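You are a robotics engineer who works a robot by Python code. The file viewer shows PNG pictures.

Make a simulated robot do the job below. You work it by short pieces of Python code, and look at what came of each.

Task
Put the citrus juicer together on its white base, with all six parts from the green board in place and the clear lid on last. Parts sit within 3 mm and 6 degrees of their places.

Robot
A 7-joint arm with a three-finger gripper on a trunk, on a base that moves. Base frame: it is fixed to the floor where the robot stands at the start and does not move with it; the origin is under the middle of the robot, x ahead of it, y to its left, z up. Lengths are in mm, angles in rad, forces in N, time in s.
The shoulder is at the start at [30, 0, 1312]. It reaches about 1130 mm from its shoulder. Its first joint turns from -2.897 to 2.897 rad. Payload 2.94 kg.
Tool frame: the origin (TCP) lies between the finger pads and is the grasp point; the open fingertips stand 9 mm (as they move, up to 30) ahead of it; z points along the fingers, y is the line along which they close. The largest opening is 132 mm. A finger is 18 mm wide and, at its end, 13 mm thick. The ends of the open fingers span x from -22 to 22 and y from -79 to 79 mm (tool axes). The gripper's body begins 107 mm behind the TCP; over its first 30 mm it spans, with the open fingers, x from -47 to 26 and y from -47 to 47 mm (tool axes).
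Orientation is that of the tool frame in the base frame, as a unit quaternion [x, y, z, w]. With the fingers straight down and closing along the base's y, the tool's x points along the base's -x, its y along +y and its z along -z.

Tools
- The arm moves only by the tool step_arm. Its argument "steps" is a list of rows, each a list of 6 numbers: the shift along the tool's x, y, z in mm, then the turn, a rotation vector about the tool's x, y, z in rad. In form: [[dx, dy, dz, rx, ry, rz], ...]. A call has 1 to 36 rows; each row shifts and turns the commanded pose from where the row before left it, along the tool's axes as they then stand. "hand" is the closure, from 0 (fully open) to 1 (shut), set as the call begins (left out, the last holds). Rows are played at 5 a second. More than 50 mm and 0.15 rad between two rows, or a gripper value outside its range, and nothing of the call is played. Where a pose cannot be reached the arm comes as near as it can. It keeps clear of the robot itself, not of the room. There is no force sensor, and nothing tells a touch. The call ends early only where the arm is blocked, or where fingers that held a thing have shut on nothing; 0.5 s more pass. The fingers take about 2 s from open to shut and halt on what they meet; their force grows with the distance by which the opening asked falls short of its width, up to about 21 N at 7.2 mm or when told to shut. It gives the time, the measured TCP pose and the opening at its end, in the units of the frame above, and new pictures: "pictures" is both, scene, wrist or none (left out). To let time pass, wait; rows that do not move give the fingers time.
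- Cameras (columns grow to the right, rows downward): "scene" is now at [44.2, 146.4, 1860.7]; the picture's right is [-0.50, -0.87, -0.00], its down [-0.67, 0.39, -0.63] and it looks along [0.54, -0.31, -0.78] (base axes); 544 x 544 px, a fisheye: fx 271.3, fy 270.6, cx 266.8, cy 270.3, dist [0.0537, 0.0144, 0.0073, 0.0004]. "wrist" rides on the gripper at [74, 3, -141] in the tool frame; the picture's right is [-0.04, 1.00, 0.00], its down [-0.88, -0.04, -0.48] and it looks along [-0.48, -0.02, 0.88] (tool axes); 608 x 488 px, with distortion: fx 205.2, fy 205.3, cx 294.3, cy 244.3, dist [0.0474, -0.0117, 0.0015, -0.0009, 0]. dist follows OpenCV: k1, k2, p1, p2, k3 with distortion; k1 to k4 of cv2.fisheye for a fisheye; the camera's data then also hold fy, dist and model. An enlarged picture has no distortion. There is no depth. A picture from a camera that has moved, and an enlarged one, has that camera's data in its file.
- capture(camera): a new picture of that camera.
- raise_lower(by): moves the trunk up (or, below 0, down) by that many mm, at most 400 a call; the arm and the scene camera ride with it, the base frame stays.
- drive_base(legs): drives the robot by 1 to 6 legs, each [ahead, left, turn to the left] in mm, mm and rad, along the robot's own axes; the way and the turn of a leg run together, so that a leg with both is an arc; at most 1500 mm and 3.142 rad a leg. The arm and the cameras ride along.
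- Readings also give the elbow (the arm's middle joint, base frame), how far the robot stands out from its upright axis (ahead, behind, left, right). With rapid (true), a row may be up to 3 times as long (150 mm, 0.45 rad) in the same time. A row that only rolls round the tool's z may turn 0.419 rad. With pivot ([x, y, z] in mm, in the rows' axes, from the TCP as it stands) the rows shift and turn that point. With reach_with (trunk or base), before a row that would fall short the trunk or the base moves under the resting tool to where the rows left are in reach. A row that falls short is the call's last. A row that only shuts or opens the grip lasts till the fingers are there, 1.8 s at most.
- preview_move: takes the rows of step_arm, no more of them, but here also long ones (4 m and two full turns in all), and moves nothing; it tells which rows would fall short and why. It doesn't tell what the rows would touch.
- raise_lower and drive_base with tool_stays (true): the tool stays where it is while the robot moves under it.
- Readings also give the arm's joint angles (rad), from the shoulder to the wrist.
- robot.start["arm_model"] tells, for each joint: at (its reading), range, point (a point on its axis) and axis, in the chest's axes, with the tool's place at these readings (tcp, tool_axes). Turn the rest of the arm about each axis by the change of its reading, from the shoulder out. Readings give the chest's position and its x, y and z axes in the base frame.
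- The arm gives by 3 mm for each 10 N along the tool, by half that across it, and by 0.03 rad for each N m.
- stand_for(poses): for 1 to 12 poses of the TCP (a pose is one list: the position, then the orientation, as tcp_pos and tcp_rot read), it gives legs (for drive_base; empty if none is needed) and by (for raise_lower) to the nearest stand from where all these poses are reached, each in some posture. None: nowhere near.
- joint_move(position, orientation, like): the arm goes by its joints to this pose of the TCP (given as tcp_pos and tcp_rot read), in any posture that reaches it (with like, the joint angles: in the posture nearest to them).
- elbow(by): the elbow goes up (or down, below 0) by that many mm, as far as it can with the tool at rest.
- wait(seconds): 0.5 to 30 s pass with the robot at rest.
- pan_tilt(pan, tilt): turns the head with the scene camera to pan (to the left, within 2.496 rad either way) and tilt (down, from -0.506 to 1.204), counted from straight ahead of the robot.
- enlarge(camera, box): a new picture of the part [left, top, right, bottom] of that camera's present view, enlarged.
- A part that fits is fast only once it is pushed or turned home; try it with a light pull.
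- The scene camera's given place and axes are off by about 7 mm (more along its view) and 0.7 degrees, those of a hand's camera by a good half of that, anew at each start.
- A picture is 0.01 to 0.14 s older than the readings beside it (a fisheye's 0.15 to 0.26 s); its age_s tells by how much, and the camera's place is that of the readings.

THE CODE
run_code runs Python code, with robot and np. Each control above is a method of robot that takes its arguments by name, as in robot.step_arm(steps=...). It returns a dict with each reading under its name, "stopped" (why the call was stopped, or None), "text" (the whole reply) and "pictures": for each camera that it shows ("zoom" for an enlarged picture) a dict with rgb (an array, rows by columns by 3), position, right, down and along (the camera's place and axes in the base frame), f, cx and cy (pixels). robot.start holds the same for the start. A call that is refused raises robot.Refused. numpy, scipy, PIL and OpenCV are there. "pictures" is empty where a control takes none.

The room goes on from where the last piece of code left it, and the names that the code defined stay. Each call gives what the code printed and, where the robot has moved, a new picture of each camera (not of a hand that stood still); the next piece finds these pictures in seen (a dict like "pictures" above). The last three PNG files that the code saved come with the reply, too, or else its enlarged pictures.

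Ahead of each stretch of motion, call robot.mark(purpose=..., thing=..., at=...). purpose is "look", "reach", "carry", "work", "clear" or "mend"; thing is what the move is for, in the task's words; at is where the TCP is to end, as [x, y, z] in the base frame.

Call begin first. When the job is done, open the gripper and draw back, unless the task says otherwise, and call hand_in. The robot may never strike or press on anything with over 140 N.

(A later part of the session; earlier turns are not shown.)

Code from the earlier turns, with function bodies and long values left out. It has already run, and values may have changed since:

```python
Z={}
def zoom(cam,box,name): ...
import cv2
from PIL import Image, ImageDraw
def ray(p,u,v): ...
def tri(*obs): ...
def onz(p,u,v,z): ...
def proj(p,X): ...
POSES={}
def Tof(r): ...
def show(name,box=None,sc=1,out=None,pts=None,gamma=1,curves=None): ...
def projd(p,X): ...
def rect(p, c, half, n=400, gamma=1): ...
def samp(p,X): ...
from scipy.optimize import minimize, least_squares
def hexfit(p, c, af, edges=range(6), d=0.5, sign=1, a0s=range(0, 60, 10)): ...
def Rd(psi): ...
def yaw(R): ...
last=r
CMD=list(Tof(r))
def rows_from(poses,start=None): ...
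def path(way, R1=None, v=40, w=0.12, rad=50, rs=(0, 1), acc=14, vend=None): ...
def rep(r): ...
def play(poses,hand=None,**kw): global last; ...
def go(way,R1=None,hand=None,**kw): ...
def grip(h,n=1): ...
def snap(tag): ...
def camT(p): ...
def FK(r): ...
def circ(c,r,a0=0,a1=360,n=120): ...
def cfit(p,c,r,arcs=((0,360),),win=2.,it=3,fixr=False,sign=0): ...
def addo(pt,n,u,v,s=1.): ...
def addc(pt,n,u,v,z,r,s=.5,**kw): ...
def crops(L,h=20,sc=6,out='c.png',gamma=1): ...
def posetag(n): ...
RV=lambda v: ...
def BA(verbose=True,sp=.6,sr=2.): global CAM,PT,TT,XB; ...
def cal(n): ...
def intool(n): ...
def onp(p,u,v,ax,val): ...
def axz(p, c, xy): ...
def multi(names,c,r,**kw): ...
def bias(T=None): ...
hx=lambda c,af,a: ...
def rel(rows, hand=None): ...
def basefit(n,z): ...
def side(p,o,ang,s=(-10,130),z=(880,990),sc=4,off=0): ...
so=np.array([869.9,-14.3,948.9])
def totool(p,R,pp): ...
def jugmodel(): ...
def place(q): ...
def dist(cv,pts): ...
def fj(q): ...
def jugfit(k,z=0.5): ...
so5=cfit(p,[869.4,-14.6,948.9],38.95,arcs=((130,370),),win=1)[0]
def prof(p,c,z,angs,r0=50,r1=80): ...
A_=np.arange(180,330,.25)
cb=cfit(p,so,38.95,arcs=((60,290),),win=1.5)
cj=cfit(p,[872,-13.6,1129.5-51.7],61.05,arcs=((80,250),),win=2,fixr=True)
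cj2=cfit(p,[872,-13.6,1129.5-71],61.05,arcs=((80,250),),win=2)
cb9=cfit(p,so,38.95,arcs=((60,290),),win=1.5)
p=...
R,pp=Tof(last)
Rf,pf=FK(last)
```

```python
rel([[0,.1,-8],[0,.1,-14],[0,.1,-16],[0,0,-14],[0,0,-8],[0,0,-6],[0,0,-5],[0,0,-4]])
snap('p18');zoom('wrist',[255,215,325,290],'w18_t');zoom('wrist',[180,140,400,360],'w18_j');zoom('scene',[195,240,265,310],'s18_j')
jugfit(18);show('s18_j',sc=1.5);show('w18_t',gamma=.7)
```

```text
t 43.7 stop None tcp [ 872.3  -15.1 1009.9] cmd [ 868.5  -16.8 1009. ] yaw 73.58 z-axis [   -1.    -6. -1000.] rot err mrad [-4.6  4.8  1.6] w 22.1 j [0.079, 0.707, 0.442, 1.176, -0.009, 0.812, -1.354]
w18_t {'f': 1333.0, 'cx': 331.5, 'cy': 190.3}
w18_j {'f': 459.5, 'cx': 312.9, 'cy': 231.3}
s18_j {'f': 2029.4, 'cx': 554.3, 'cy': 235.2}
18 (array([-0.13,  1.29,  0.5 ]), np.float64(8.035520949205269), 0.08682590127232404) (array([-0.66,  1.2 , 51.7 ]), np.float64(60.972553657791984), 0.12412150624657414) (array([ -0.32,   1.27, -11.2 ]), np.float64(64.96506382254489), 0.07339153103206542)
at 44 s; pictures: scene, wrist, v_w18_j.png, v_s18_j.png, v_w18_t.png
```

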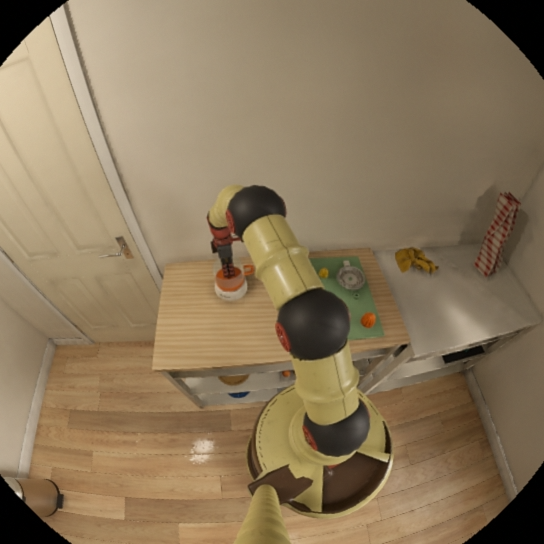

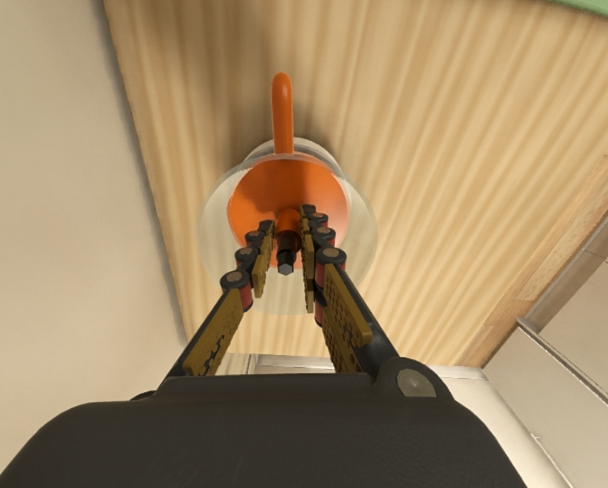

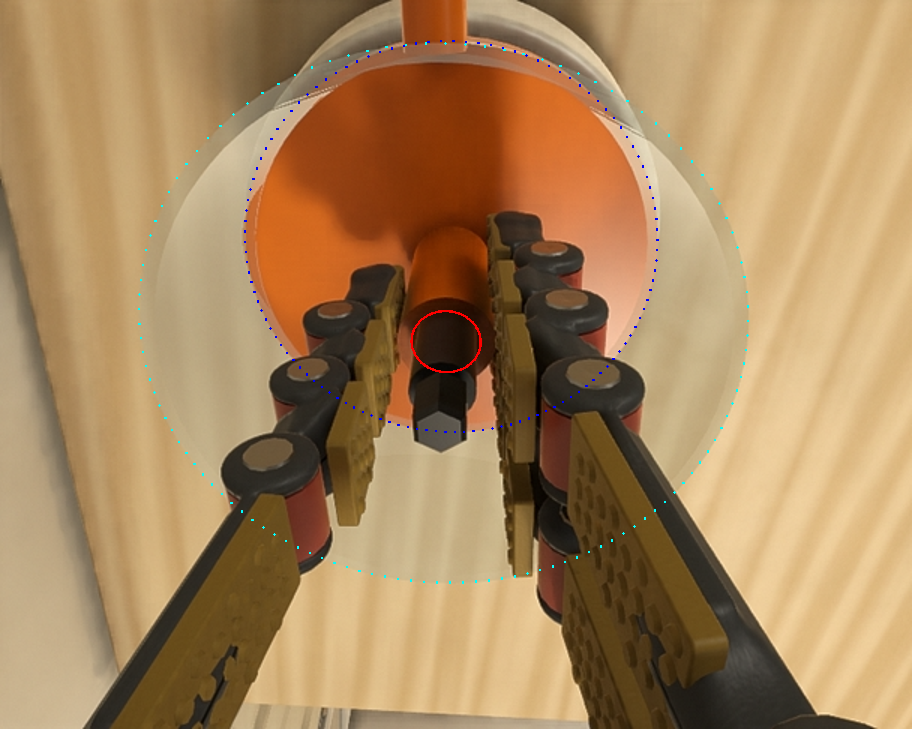

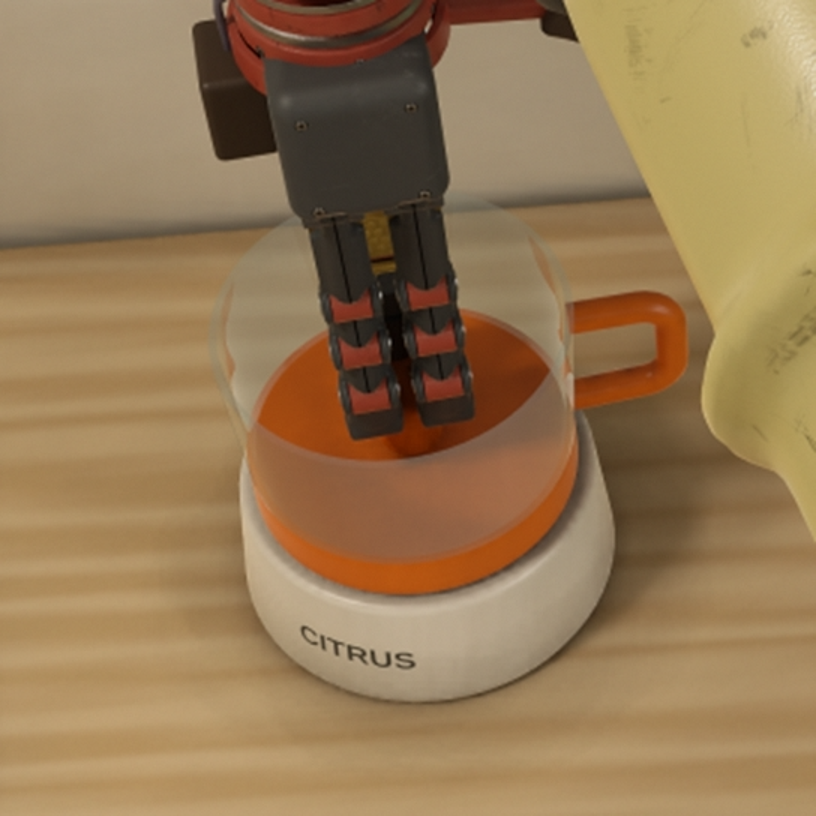

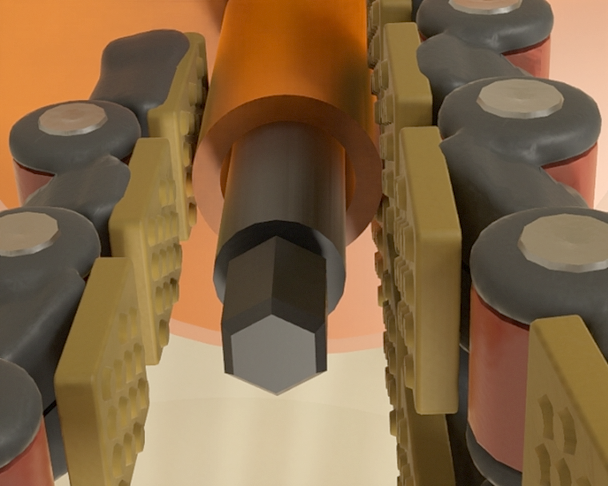

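```python
p=intool('w18_t');q,_=hexfit(p,onp(p,274,353,2,-35),8.4,d=.12,sign=0,a0s=[0]);print(q);t=8.37/q[2];print(p['position']+(np.array([q[0],q[1],-35])-p['position'])*t)
def cyl(p,c,r,angs,z0,z1,sc=10):
    zz=np.arange(z1,z0,-1/sc);a=np.radians(angs)
    X=np.stack([c[0]+r*np.cos(a)[None]+0*zz[:,None],c[1]+r*np.sin(a)[None]+0*zz[:,None],zz[:,None]+0*a[None]],-1)
    V=samp(p,X.reshape(-1,3)).reshape(len(zz),len(a),3).astype(np.uint8);V[::5*sc,::4]=[0,0,255];return V
Image.fromarray(np.vstack([cyl(cal('s5_base'),[869.6,-14.4],42,np.arange(70,260,.25),925,955),cyl(cal('w5_b'),so5,42,np.arange(160,350,.25),925,955),cyl(cal('s18_j'),[870,-14.4],60.7,np.arange(70,260,.25),925,965)])).save('r.png')
```

```text
[-0.52  1.87  8.96  1.16]
[  4.41   2.37 -41.99]
at 44 s; pictures: r.png
```

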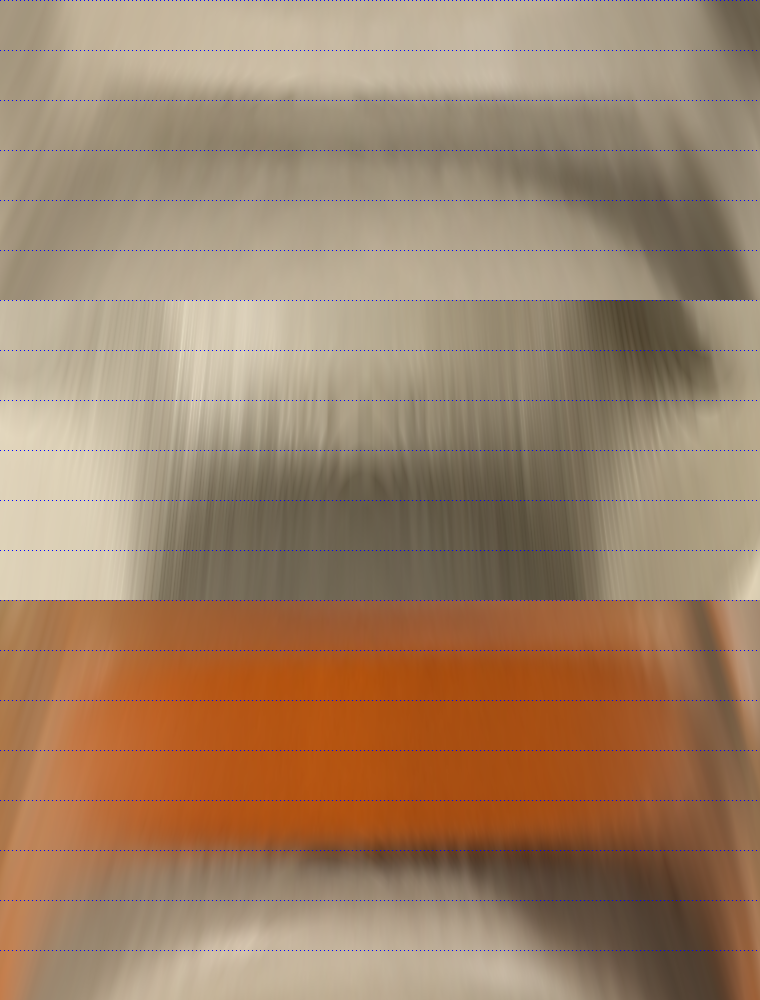

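```python
robot.mark(purpose='work',thing='jug',at=[870,-14,1009])
rel([[-.5,.2,-2.5]])
snap('p19');zoom('wrist',[255,215,325,290],'w19_t')
def shift(a,b,box):
    g=lambda n:cv2.cvtColor(Z[n]['rgb'],cv2.COLOR_RGB2GRAY).astype(np.float32)
    T=g(a)[box[1]:box[3],box[0]:box[2]];M=cv2.matchTemplate(g(b),T,cv2.TM_CCOEFF_NORMED);y,x=np.unravel_index(M.argmax(),M.shape)
    sp=lambda m:.5*(m[0]-m[2])/(m[0]-2*m[1]+m[2])
    return x+sp(M[y,x-1:x+2])-box[0],y+sp(M[y-1:y+2,x])-box[1],M.max()
print(shift('w18_t','w19_t',(215,300,335,400)))
```

```text
t 44.0 stop None tcp [ 872.3  -15.1 1009.9] cmd [ 868.   -16.6 1006.5] yaw 73.58 z-axis [   -1.    -6. -1000.] rot err mrad [-4.6  4.8  1.6] w 22.1 j [0.079, 0.709, 0.442, 1.175, -0.009, 0.812, -1.354]
w19_t {'f': 1333.0, 'cx': 331.5, 'cy': 190.3}
(np.float64(1.3224726021289825), np.float64(0.9671333506703377), np.float32(0.9966875))
at 44 s; pictures: scene, wrist, 166_zoom.png
```

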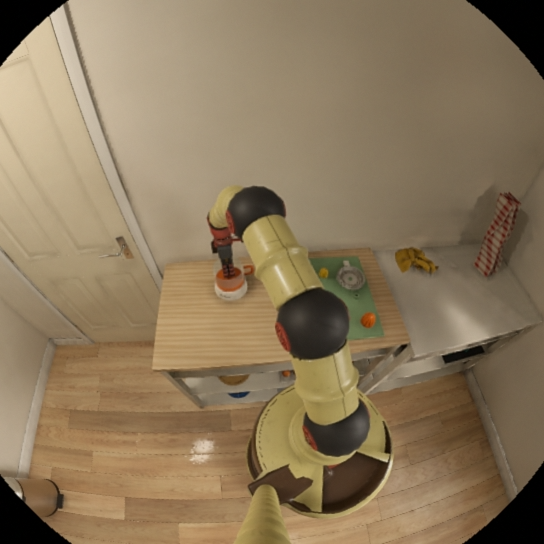

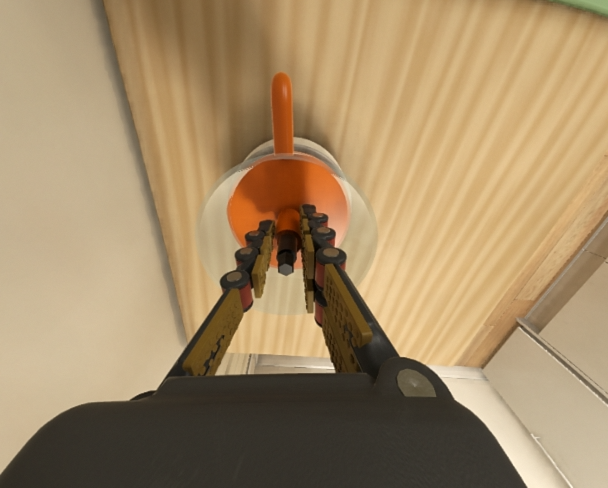

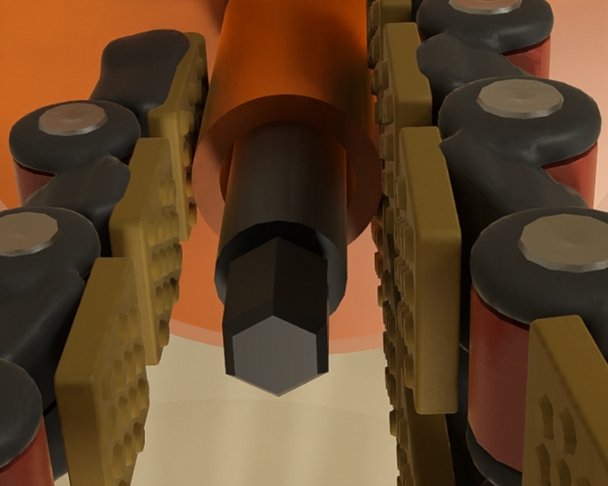

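```python
T_=[]
for n,u,v,w in [('w1_all',467,198,131.7),('w2_f2',449.3,43.8,53.1),('w14_t',462,66,43.2),('w3_sh2',426,80.5,33.2),('w4_sh',343.3,86,13)]:
    X=onp(intool(n),u,v,0,22);T_.append([w/2,X[2]]);print(w,X)
T_=np.array(T_);s=least_squares(lambda q:np.hypot(T_[:,0]-q[0],T_[:,1]-q[1])-q[2],[10,-40,70]);print(s.x,s.fun);fq=s.x
tipz=lambda w:fq[1]+np.sqrt(fq[2]**2-(w/2-fq[0])**2)
print([(w,round(tipz(w),1)) for w in(132,122,120,90,65,38)])
robot.mark(purpose='clear',thing='jug',at=[870,-14,1095])
grip(0.7)
go([[868.8,-16.3,1095]],v=30)
snap('p20');zoom('wrist',[215,130,365,290],'w20_j');zoom('wrist',[262,195,318,245],'w20_t')
st=PT['sthole']
robot.mark(purpose='reach',thing='strainer',at=[st[0],st[1],917])
bR=RV([-2,-4,-2.5]);bp=np.array([-1,-1,0.])
go([[st[0]-1,st[1]-1,1075],[st[0]-1,st[1]-1,950]],bR@Rd(100),hand=0,rad=110,v=45,rs=(0,.85))
snap('p21');zoom('wrist',[180,130,400,310],'w21_st');zoom('scene',[195,240,265,310],'s21_j')
```

```text
131.7 [22.   67.42  5.84]
53.1 [22.   27.6  25.78]
43.2 [22.   22.88 26.09]
33.2 [22.   17.75 26.33]
13 [22.    6.91 25.06]
[ 18.7  -38.42  64.67] [ 0.    0.01 -0.09  0.12 -0.03]
[(132, np.float64(5.7)), (122, np.float64(10.5)), (120, np.float64(11.3)), (90, np.float64(20.7)), (65, np.float64(24.8)), (38, np.float64(26.2))]
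t 45.2 stop None tcp [ 869.9  -14.8 1005.7] cmd [ 868.   -16.6 1006.5] yaw 73.58 z-axis [   -1.    -8. -1000.] rot err mrad [-7.4  5.2  1.6] w 39.3 j [0.079, 0.709, 0.447, 1.18, -0.009, 0.803, -1.353]
t 46.4 stop None tcp [ 869.5  -13.8 1094.3] cmd [ 868.8  -16.3 1095. ] yaw 73.58 z-axis [   -1.    -8. -1000.] rot err mrad [-7.4  5.2  1.6] w 39.3 j [0.077, 0.607, 0.4, 1.203, -0.009, 0.927, -1.354]
w20_j {'f': 629.4, 'cx': 316.7, 'cy': 346.5}
w20_t {'f': 2001.8, 'cx': 345.7, 'cy': 479.8}
t 50.7 stop None tcp [ 641.1 -506.3  951.4] cmd [ 638.93 -508.26  950.  ] yaw 99.98 z-axis [   -3.    -0. -1000.] rot err mrad [1.8 6.8 2.1] w 131.6 j [0.862, 0.84, 0.44, 1.075, -0.002, 0.78, -2.604]
w21_st {'f': 559.8, 'cx': 314.9, 'cy': 308.1}
s21_j {'f': 2029.4, 'cx': 554.3, 'cy': 235.2}
at 51 s; pictures: scene, wrist, 173_zoom.png, 177_zoom.png, 178_zoom.png
```

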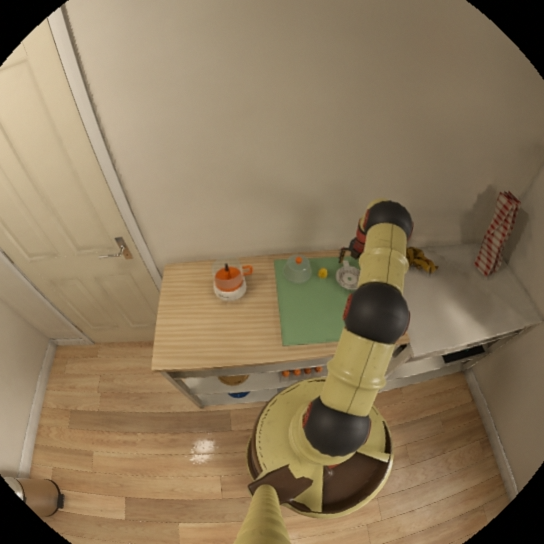

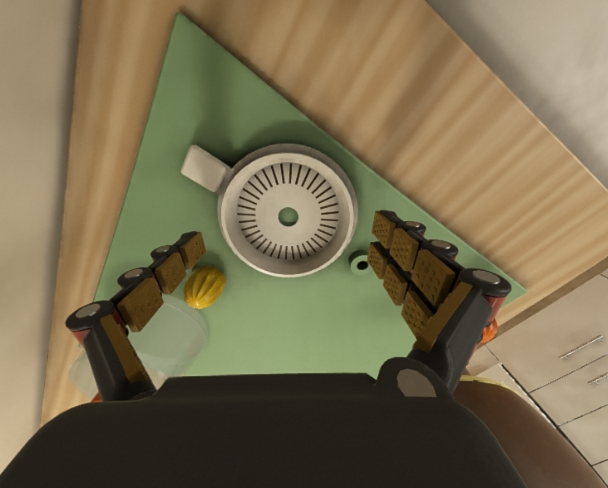

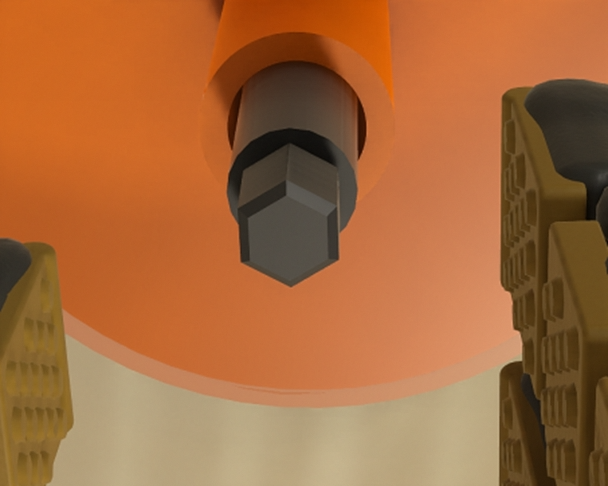

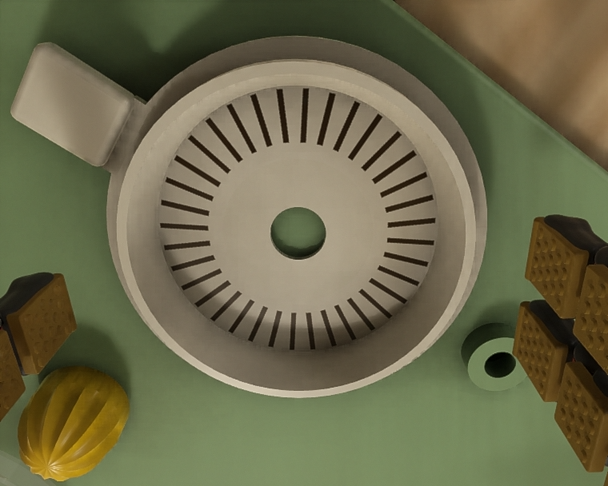

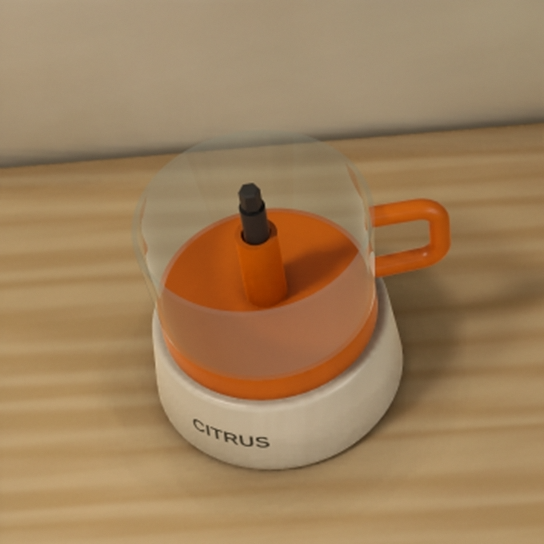

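```python
def cz(p,c,r,**kw):
    cc,rr,e=cfit(p,c,r,**kw);return p['position']+(cc-p['position'])*r/rr,rr,e
def stfit(n,z,arcs=((0,360),)):
    p=intool(n);a=cfit(p,[0,0,z],57.5,win=1.5,arcs=arcs);b=cfit(p,a[0],60.96,win=1,arcs=arcs);c=cfit(p,a[0]+[0,0,20.3],10.4,win=1.2)
    print(n,a,b,c,cz(p,a[0],57.5,win=.7,arcs=arcs)[0]);show(n,sc=1.5,curves=[projd(p,circ(*x[:2])) for x in(a,b,c)])
stfit('w21_st',37.6)
zoom('wrist',[175,258,240,315],'w21_y')
p=cal('w20_t');q,_=hexfit(p,onz(p,289,241,1045.3),8.4,d=.15,sign=0,a0s=[13]);print(q);R,pp=Tof(POSES['p20']);print(R.T@(np.r_[q[:2],1045.3]-pp))
p=cal('w20_j');print(cfit(p,[869.6,-14.3,1021],65,win=1.2),cfit(p,[869.6,-14.3,958.2],61,win=1.2))
```

```text
w21_st (array([-0.21,  0.11, 37.6 ]), np.float64(57.87815891103427), 0.010967709222029498) (array([-0.18,  0.11, 37.6 ]), np.float64(61.33244331328345), 0.09033193506480686) (array([-0.26,  0.1 , 57.9 ]), np.float64(10.476067542870547), 0.003773246804561481) [ 0.27  0.17 36.43]
w21_y {'f': 1765.0, 'cx': 1039.9, 'cy': -115.1}
[868.68 -14.01   8.61  13.25]
[ 0.02  0.79 49.  ]
(array([ 868.74,  -14.48, 1021.  ]), np.float64(64.94761045875832), 0.09246606068338536) (array([868.61, -14.82, 958.2 ]), np.float64(60.94905162201691), 0.14134721497433134)
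at 51 s; pictures: v_w21_st.png
```

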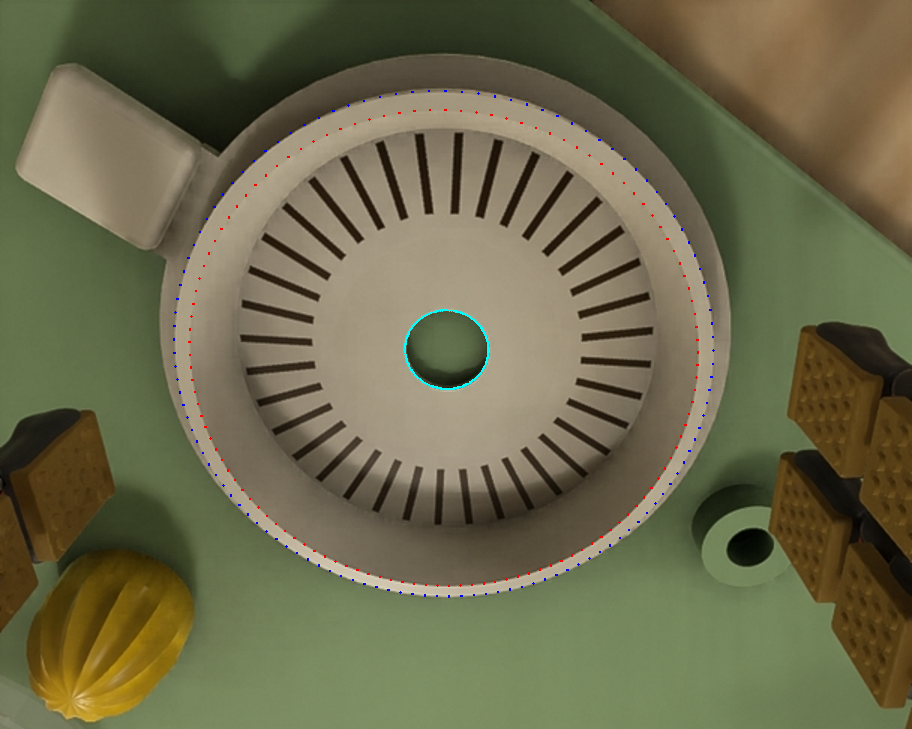

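```python
go([CMD[1]+Rd(100)@[.3,.1,34.8]],v=14)
grip(0.25)
snap('p22');zoom('wrist',[165,135,415,335],'w22_st');stfit('w22_st',1.7,arcs=((-60,60),(130,230)))
```

```text
t 52.0 stop None tcp [ 640.8 -507.6  917.4] cmd [ 638.88 -508.58  915.2 ] yaw 99.98 z-axis [   -3.    -0. -1000.] rot err mrad [1.8 6.8 2.1] w 131.6 j [0.864, 0.897, 0.445, 1.044, -0.002, 0.75, -2.606]
t 53.0 stop None tcp [ 640.6 -507.   916.5] cmd [ 638.88 -508.58  915.2 ] yaw 99.98 z-axis [   -2.     1. -1000.] rot err mrad [3.3 5.5 2.1] w 120.6 j [0.864, 0.897, 0.445, 1.044, 0.0, 0.752, -2.608]
w22_st {'f': 504.4, 'cx': 313.7, 'cy': 265.7}
w22_st (array([0.08, 0.83, 1.7 ]), np.float64(56.89369092010639), 0.05885414193485872) (array([0.11, 0.82, 1.7 ]), np.float64(60.32115312352745), 0.07544579336834545) (array([-0.15,  0.78, 22.  ]), np.float64(10.343018839899075), 0.0023556581320098857) [-0.72  0.72  3.23]
at 53 s; pictures: scene, wrist, v_w22_st.png
```

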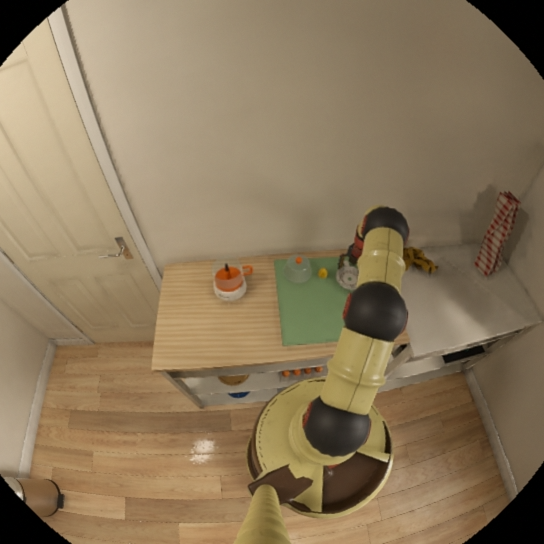

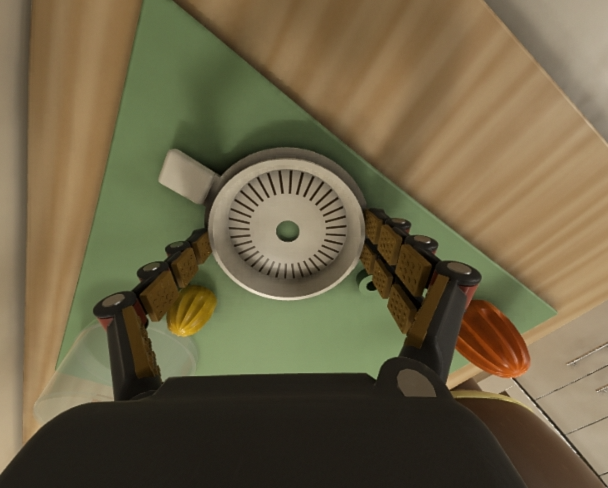

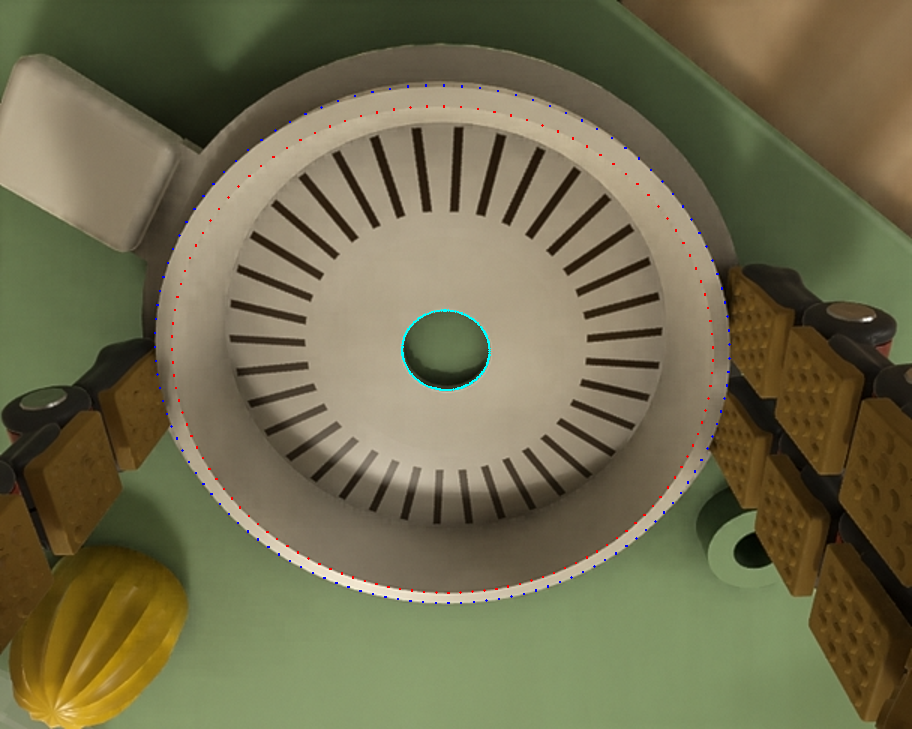

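```python
robot.mark(purpose='carry',thing='strainer',at=[869.5,-14,1040])
bR=RV([1,-4.5,-2])
p0=CMD[1].copy()
go([p0+[0,0,175],[868.3,-16.6,1098],[868.3,-16.6,1082]],bR@Rd(19.8),rad=[90,14],rs=(.15,.95),v=42)
snap('p23');zoom('wrist',[165,135,415,335],'w23_st');stfit('w23_st',3.2,arcs=((-60,60),(130,230)));zoom('wrist',[262,205,318,255],'w23_t');zoom('scene',[190,230,270,310],'s23_j');show('w23_t',gamma=.7);show('s23_j',sc=1.5)
```

```text
t 58.0 stop None tcp [ 869.7  -16.2 1081.1] cmd [ 868.3  -16.6 1082. ] yaw 19.92 z-axis [    2.     2. -1000.] rot err mrad [1.3 2.9 4.2] w 120.6 j [0.084, 0.611, 0.421, 1.199, 0.005, 0.904, -0.433]
w23_st {'f': 504.4, 'cx': 313.7, 'cy': 265.7}
w23_st (array([-0.68,  0.72,  3.2 ]), np.float64(57.44761587798102), 0.0236547786472876) (array([-0.5 ,  0.79,  3.2 ]), np.float64(60.95963171185061), 0.08961985816971207) (array([-0.8 ,  0.68, 23.5 ]), np.float64(10.399752697981066), 0.07988785554811173) [-0.73  0.71  3.31]
w23_t {'f': 1998.4, 'cx': 345.7, 'cy': 381.8}
s23_j {'f': 1788.9, 'cx': 522.0, 'cy': 273.8}
at 58 s; pictures: scene, wrist, v_w23_st.png, v_w23_t.png, v_s23_j.png
```

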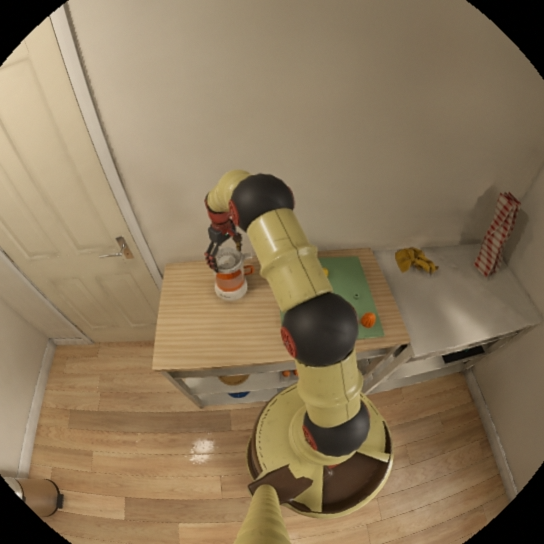

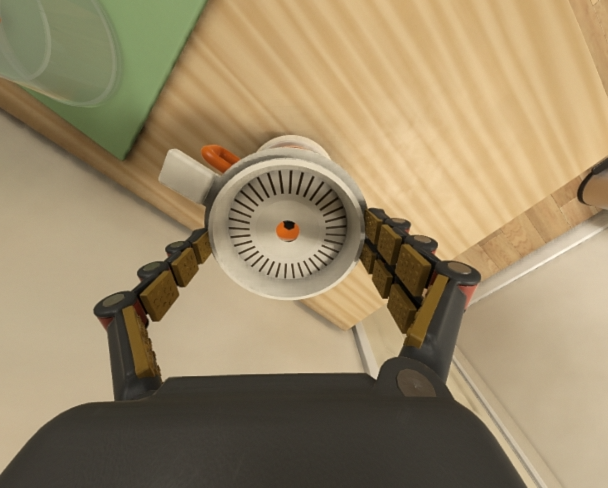

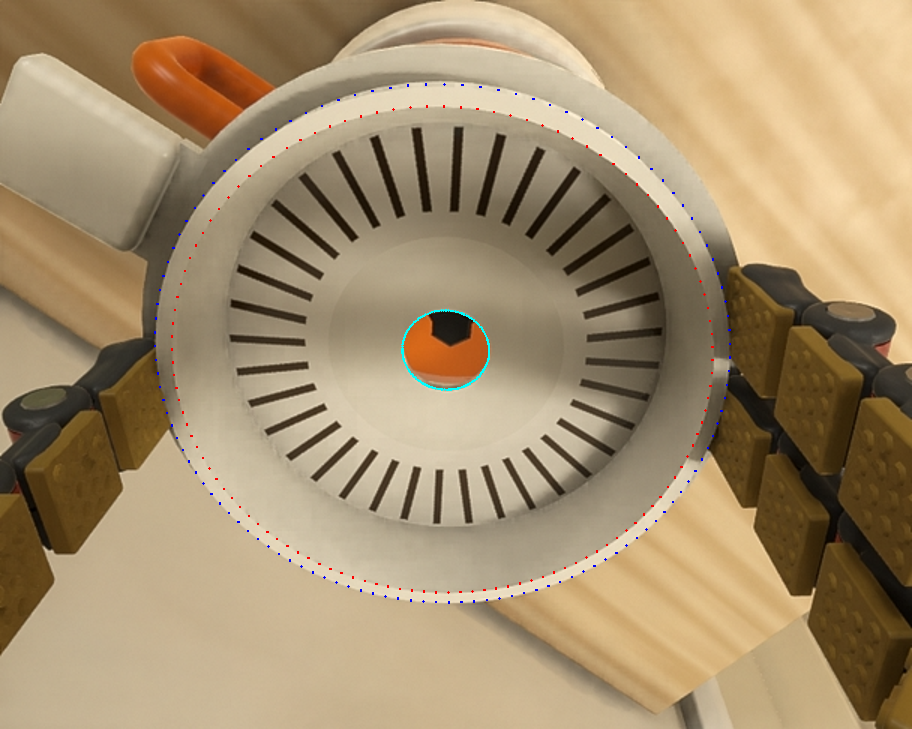

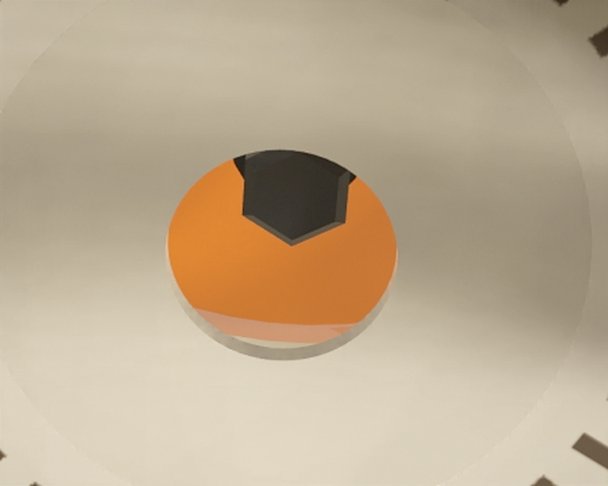

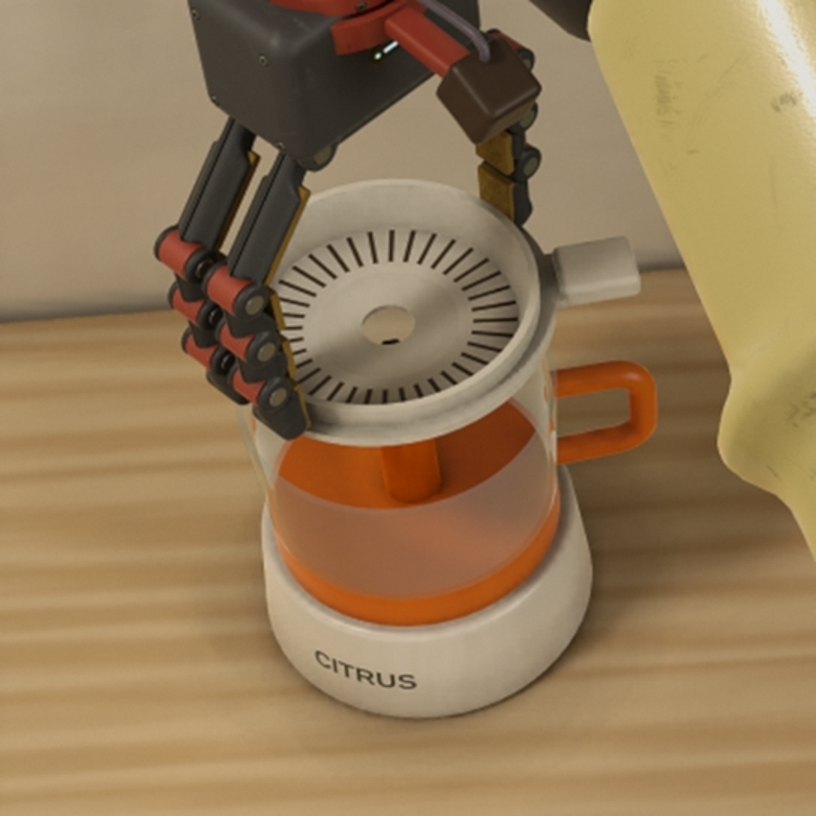

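```python
p=intool('w23_t');c=onp(p,296,198,2,37);q,_=hexfit(p,c,10.1,edges=[1,2,3,4],d=.2,sign=1,a0s=[6]);print(c,q)
show('w23_t',(200,120,400,280),4,gamma=.5,curves=[projd(p,hx([q[0],q[1],37],q[2],q[3]))])
R,pp=Tof(last);print(pp+R@[q[0],q[1],37],pp+R@[-.75,.7,23])
```

```text
[-0.88  1.82 37.  ] [-0.16  1.79 10.11  5.48]
[ 869.3   -14.38 1044.1 ] [ 870.2   -15.23 1058.1 ]
at 58 s; pictures: v_w23_t.png
```

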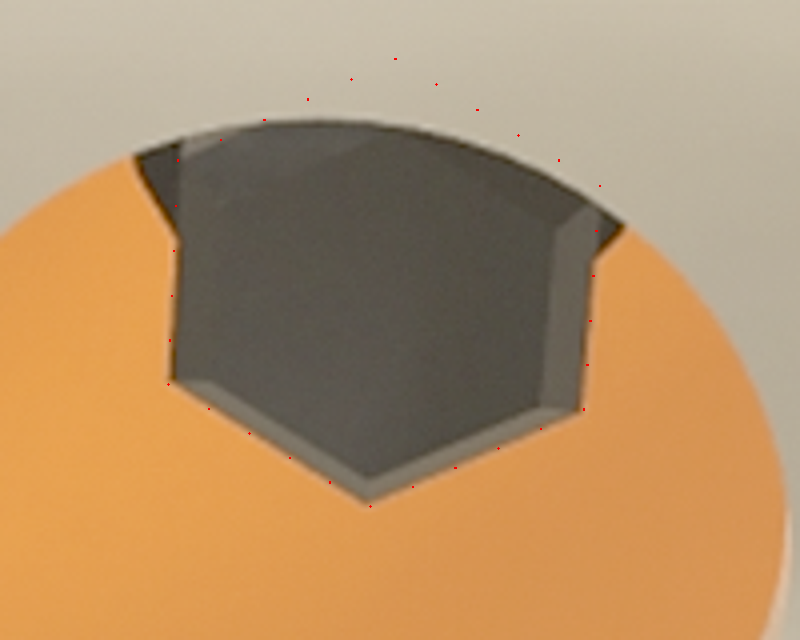

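```python
d=Rd(19.8)@[.5,1.1,5]
rel([d,[0,0,-10],[0,0,-10],[0,0,-8],[0,0,-5],[0,0,-3.5],[0,0,-2.5]])
snap('p24');zoom('wrist',[165,135,415,335],'w24_st');stfit('w24_st',3.2,arcs=((-60,60),(130,230)));zoom('wrist',[262,212,318,262],'w24_t');zoom('scene',[190,230,270,310],'s24_j');show('w24_t',gamma=.7);show('s24_j',sc=1.5)
```

```text
t 59.8 stop None tcp [ 868.5  -13.9 1036.8] cmd [ 867.46  -15.73 1038.  ] yaw 19.92 z-axis [    2.     2. -1000.] rot err mrad [1.3 2.9 4.2] w 120.6 j [0.082, 0.658, 0.447, 1.19, 0.005, 0.84, -0.431]
w24_st {'f': 504.4, 'cx': 313.7, 'cy': 265.7}
w24_st (array([-0.68,  0.71,  3.2 ]), np.float64(57.454656043705455), 0.022454081027536432) (array([-0.5 ,  0.79,  3.2 ]), np.float64(60.96549024173022), 0.09457871265214379) (array([-0.83,  0.67, 23.5 ]), np.float64(10.430664099050903), 0.013847590944857657) [-0.75  0.7   3.32]
w24_t {'f': 1998.4, 'cx': 345.7, 'cy': 314.2}
s24_j {'f': 1788.9, 'cx': 522.0, 'cy': 273.8}
at 60 s; pictures: scene, wrist, v_w24_st.png, v_w24_t.png, v_s24_j.png
```

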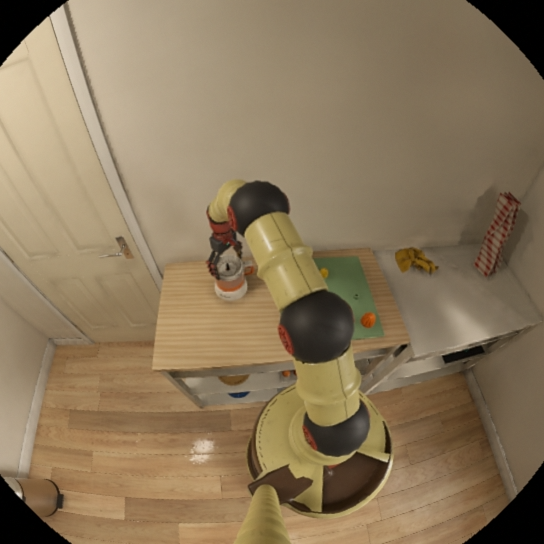

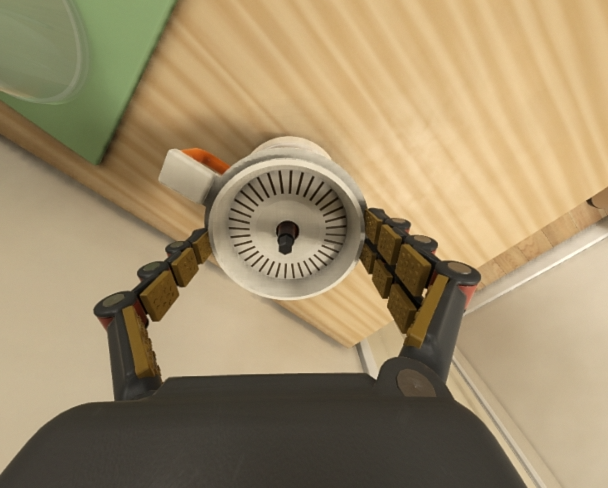

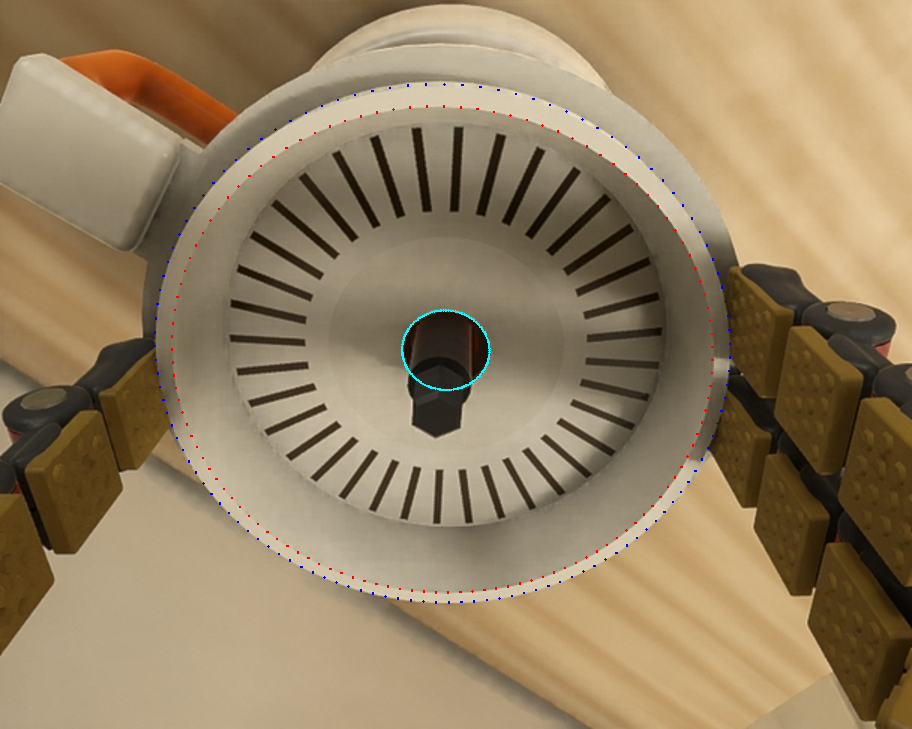

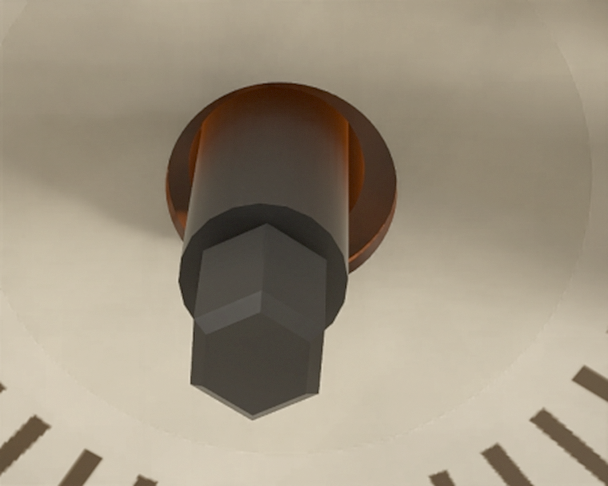

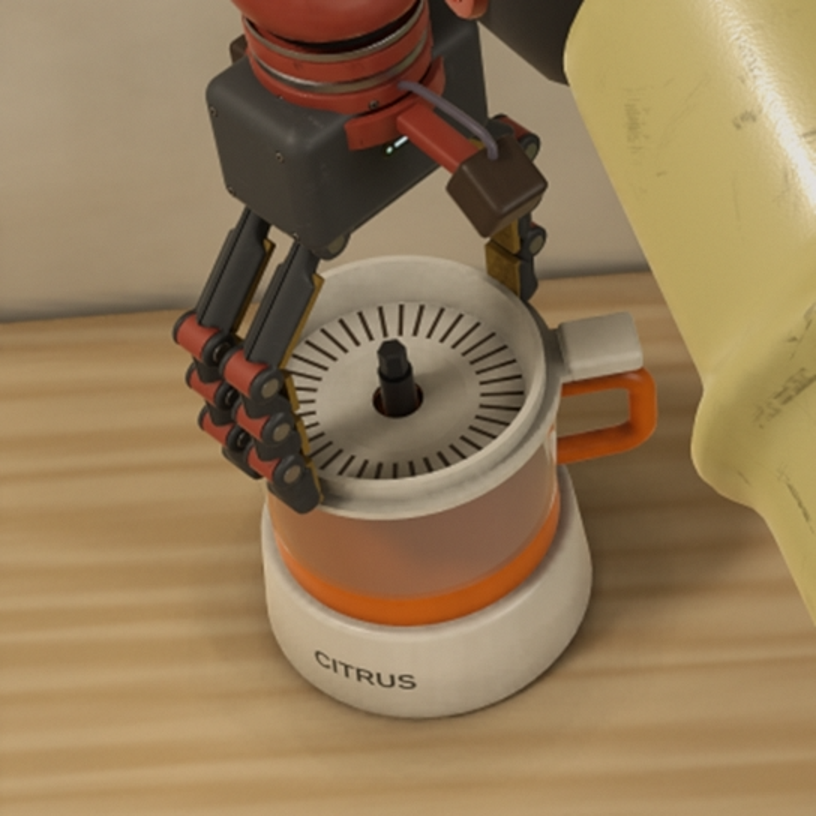

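```python
print(onp(intool('w24_t'),257,364,0,-.7))
robot.mark(purpose='work',thing='strainer',at=[869,-14,1036])
rel([[0,0,-2],[0,0,-1.5]])
snap('p25');zoom('wrist',[165,135,415,335],'w25_st');stfit('w25_st',3.2,arcs=((-60,60),(130,230)));zoom('wrist',[262,212,318,262],'w25_t');zoom('scene',[190,230,270,310],'s25_j')
print(shift('w24_t','w25_t',(180,300,335,425)), shift('s24_j','s25_j',(375,205,430,250)),shift('s24_j','s25_j',(205,430,285,465)))
```

```text
[-0.7  -0.03 -8.79]
t 60.4 stop None tcp [ 868.5  -13.8 1036.3] cmd [ 867.46  -15.73 1034.5 ] yaw 19.92 z-axis [    4.     1. -1000.] rot err mrad [-0.3  0.6  4.1] w 120.6 j [0.08, 0.661, 0.447, 1.187, 0.003, 0.84, -0.429]
w25_st {'f': 504.4, 'cx': 313.7, 'cy': 265.7}
w25_st (array([-0.64,  0.72,  3.2 ]), np.float64(57.38961583247085), 0.06391435695902459) (array([-0.41,  0.8 ,  3.2 ]), np.float64(60.93515348628436), 0.08753009691293556) (array([-0.8 ,  0.67, 23.5 ]), np.float64(10.433379385443086), 0.004729990094459069) [-0.79  0.71  3.48]
w25_t {'f': 1998.4, 'cx': 345.7, 'cy': 314.2}
s25_j {'f': 1788.9, 'cx': 522.0, 'cy': 273.8}
(np.float64(-1.8689397126436234), np.float64(5.245676323771477), np.float32(0.99753153)) (np.float64(-0.16569529473781586), np.float64(0.7750871330499649), np.float32(0.98685133)) (np.float64(-0.0675533339381218), np.float64(0.0150148319080472), np.float32(0.99817437))
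at 60 s; pictures: scene, wrist, v_w25_st.png
```

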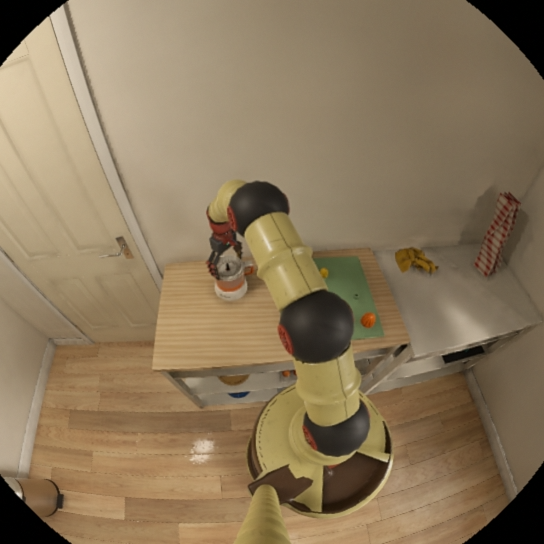

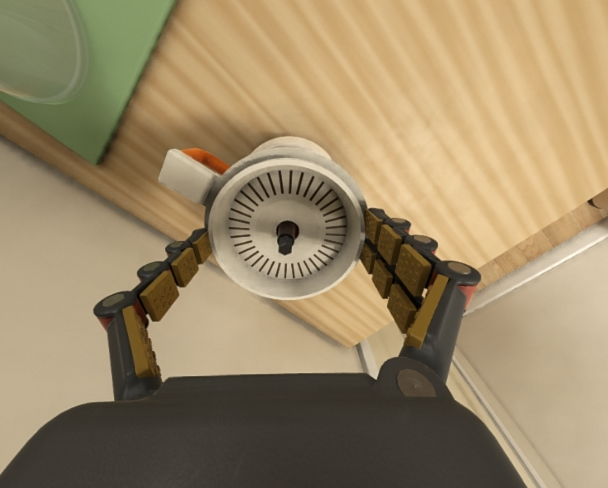

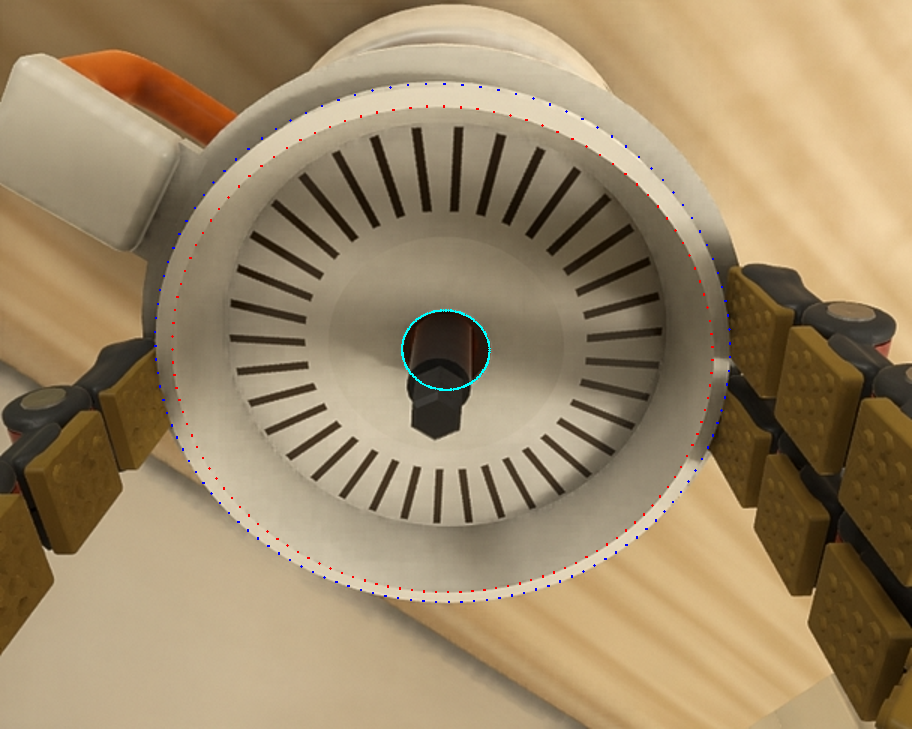

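```python
L=[(n,*projd(cal(n),PT['ytop'])[0]) for n in('w3_y','w9_y','w13_y','w15_y','w21_y')]+[(n,*projd(cal(n),PT['otop'])[0]) for n in('w13_o','w2_o','w3_o','w1_o','wo')]
crops(L,h=30,sc=4)
print(PT['ytop'],PT['otop'])
def facing(n,c,s,z,sc):
    p=cal(n);d=c-p['position'];a=np.degrees(np.arctan2(d[1],d[0]));print(n,'az',(a+180)%360,'elev',np.degrees(np.arctan2(-d[2],np.hypot(*d[:2]))));return side(p,c,a-90,s,z,sc)
Image.fromarray(np.hstack([facing(n,PT['ytop'],(-30,30),(870,940),6) for n in('w13_y','w9_y','w3_y')])).save('r.png')
Image.fromarray(np.hstack([rect(cal(n),PT['otop']-[0,0,15],45,400) for n in('w13_o','w1_o','w2_o')])).save('r2.png')
```

```text
[ 725.37 -411.67  928.93] [ 428.84 -427.53  948.72]
w13_y az 176.65325403174387 elev 28.666009214993466
w9_y az 167.456764774769 elev 41.49482801050731
w3_y az 208.83586335336813 elev 38.16774651675624
at 60 s; pictures: c.png, r.png, r2.png
```

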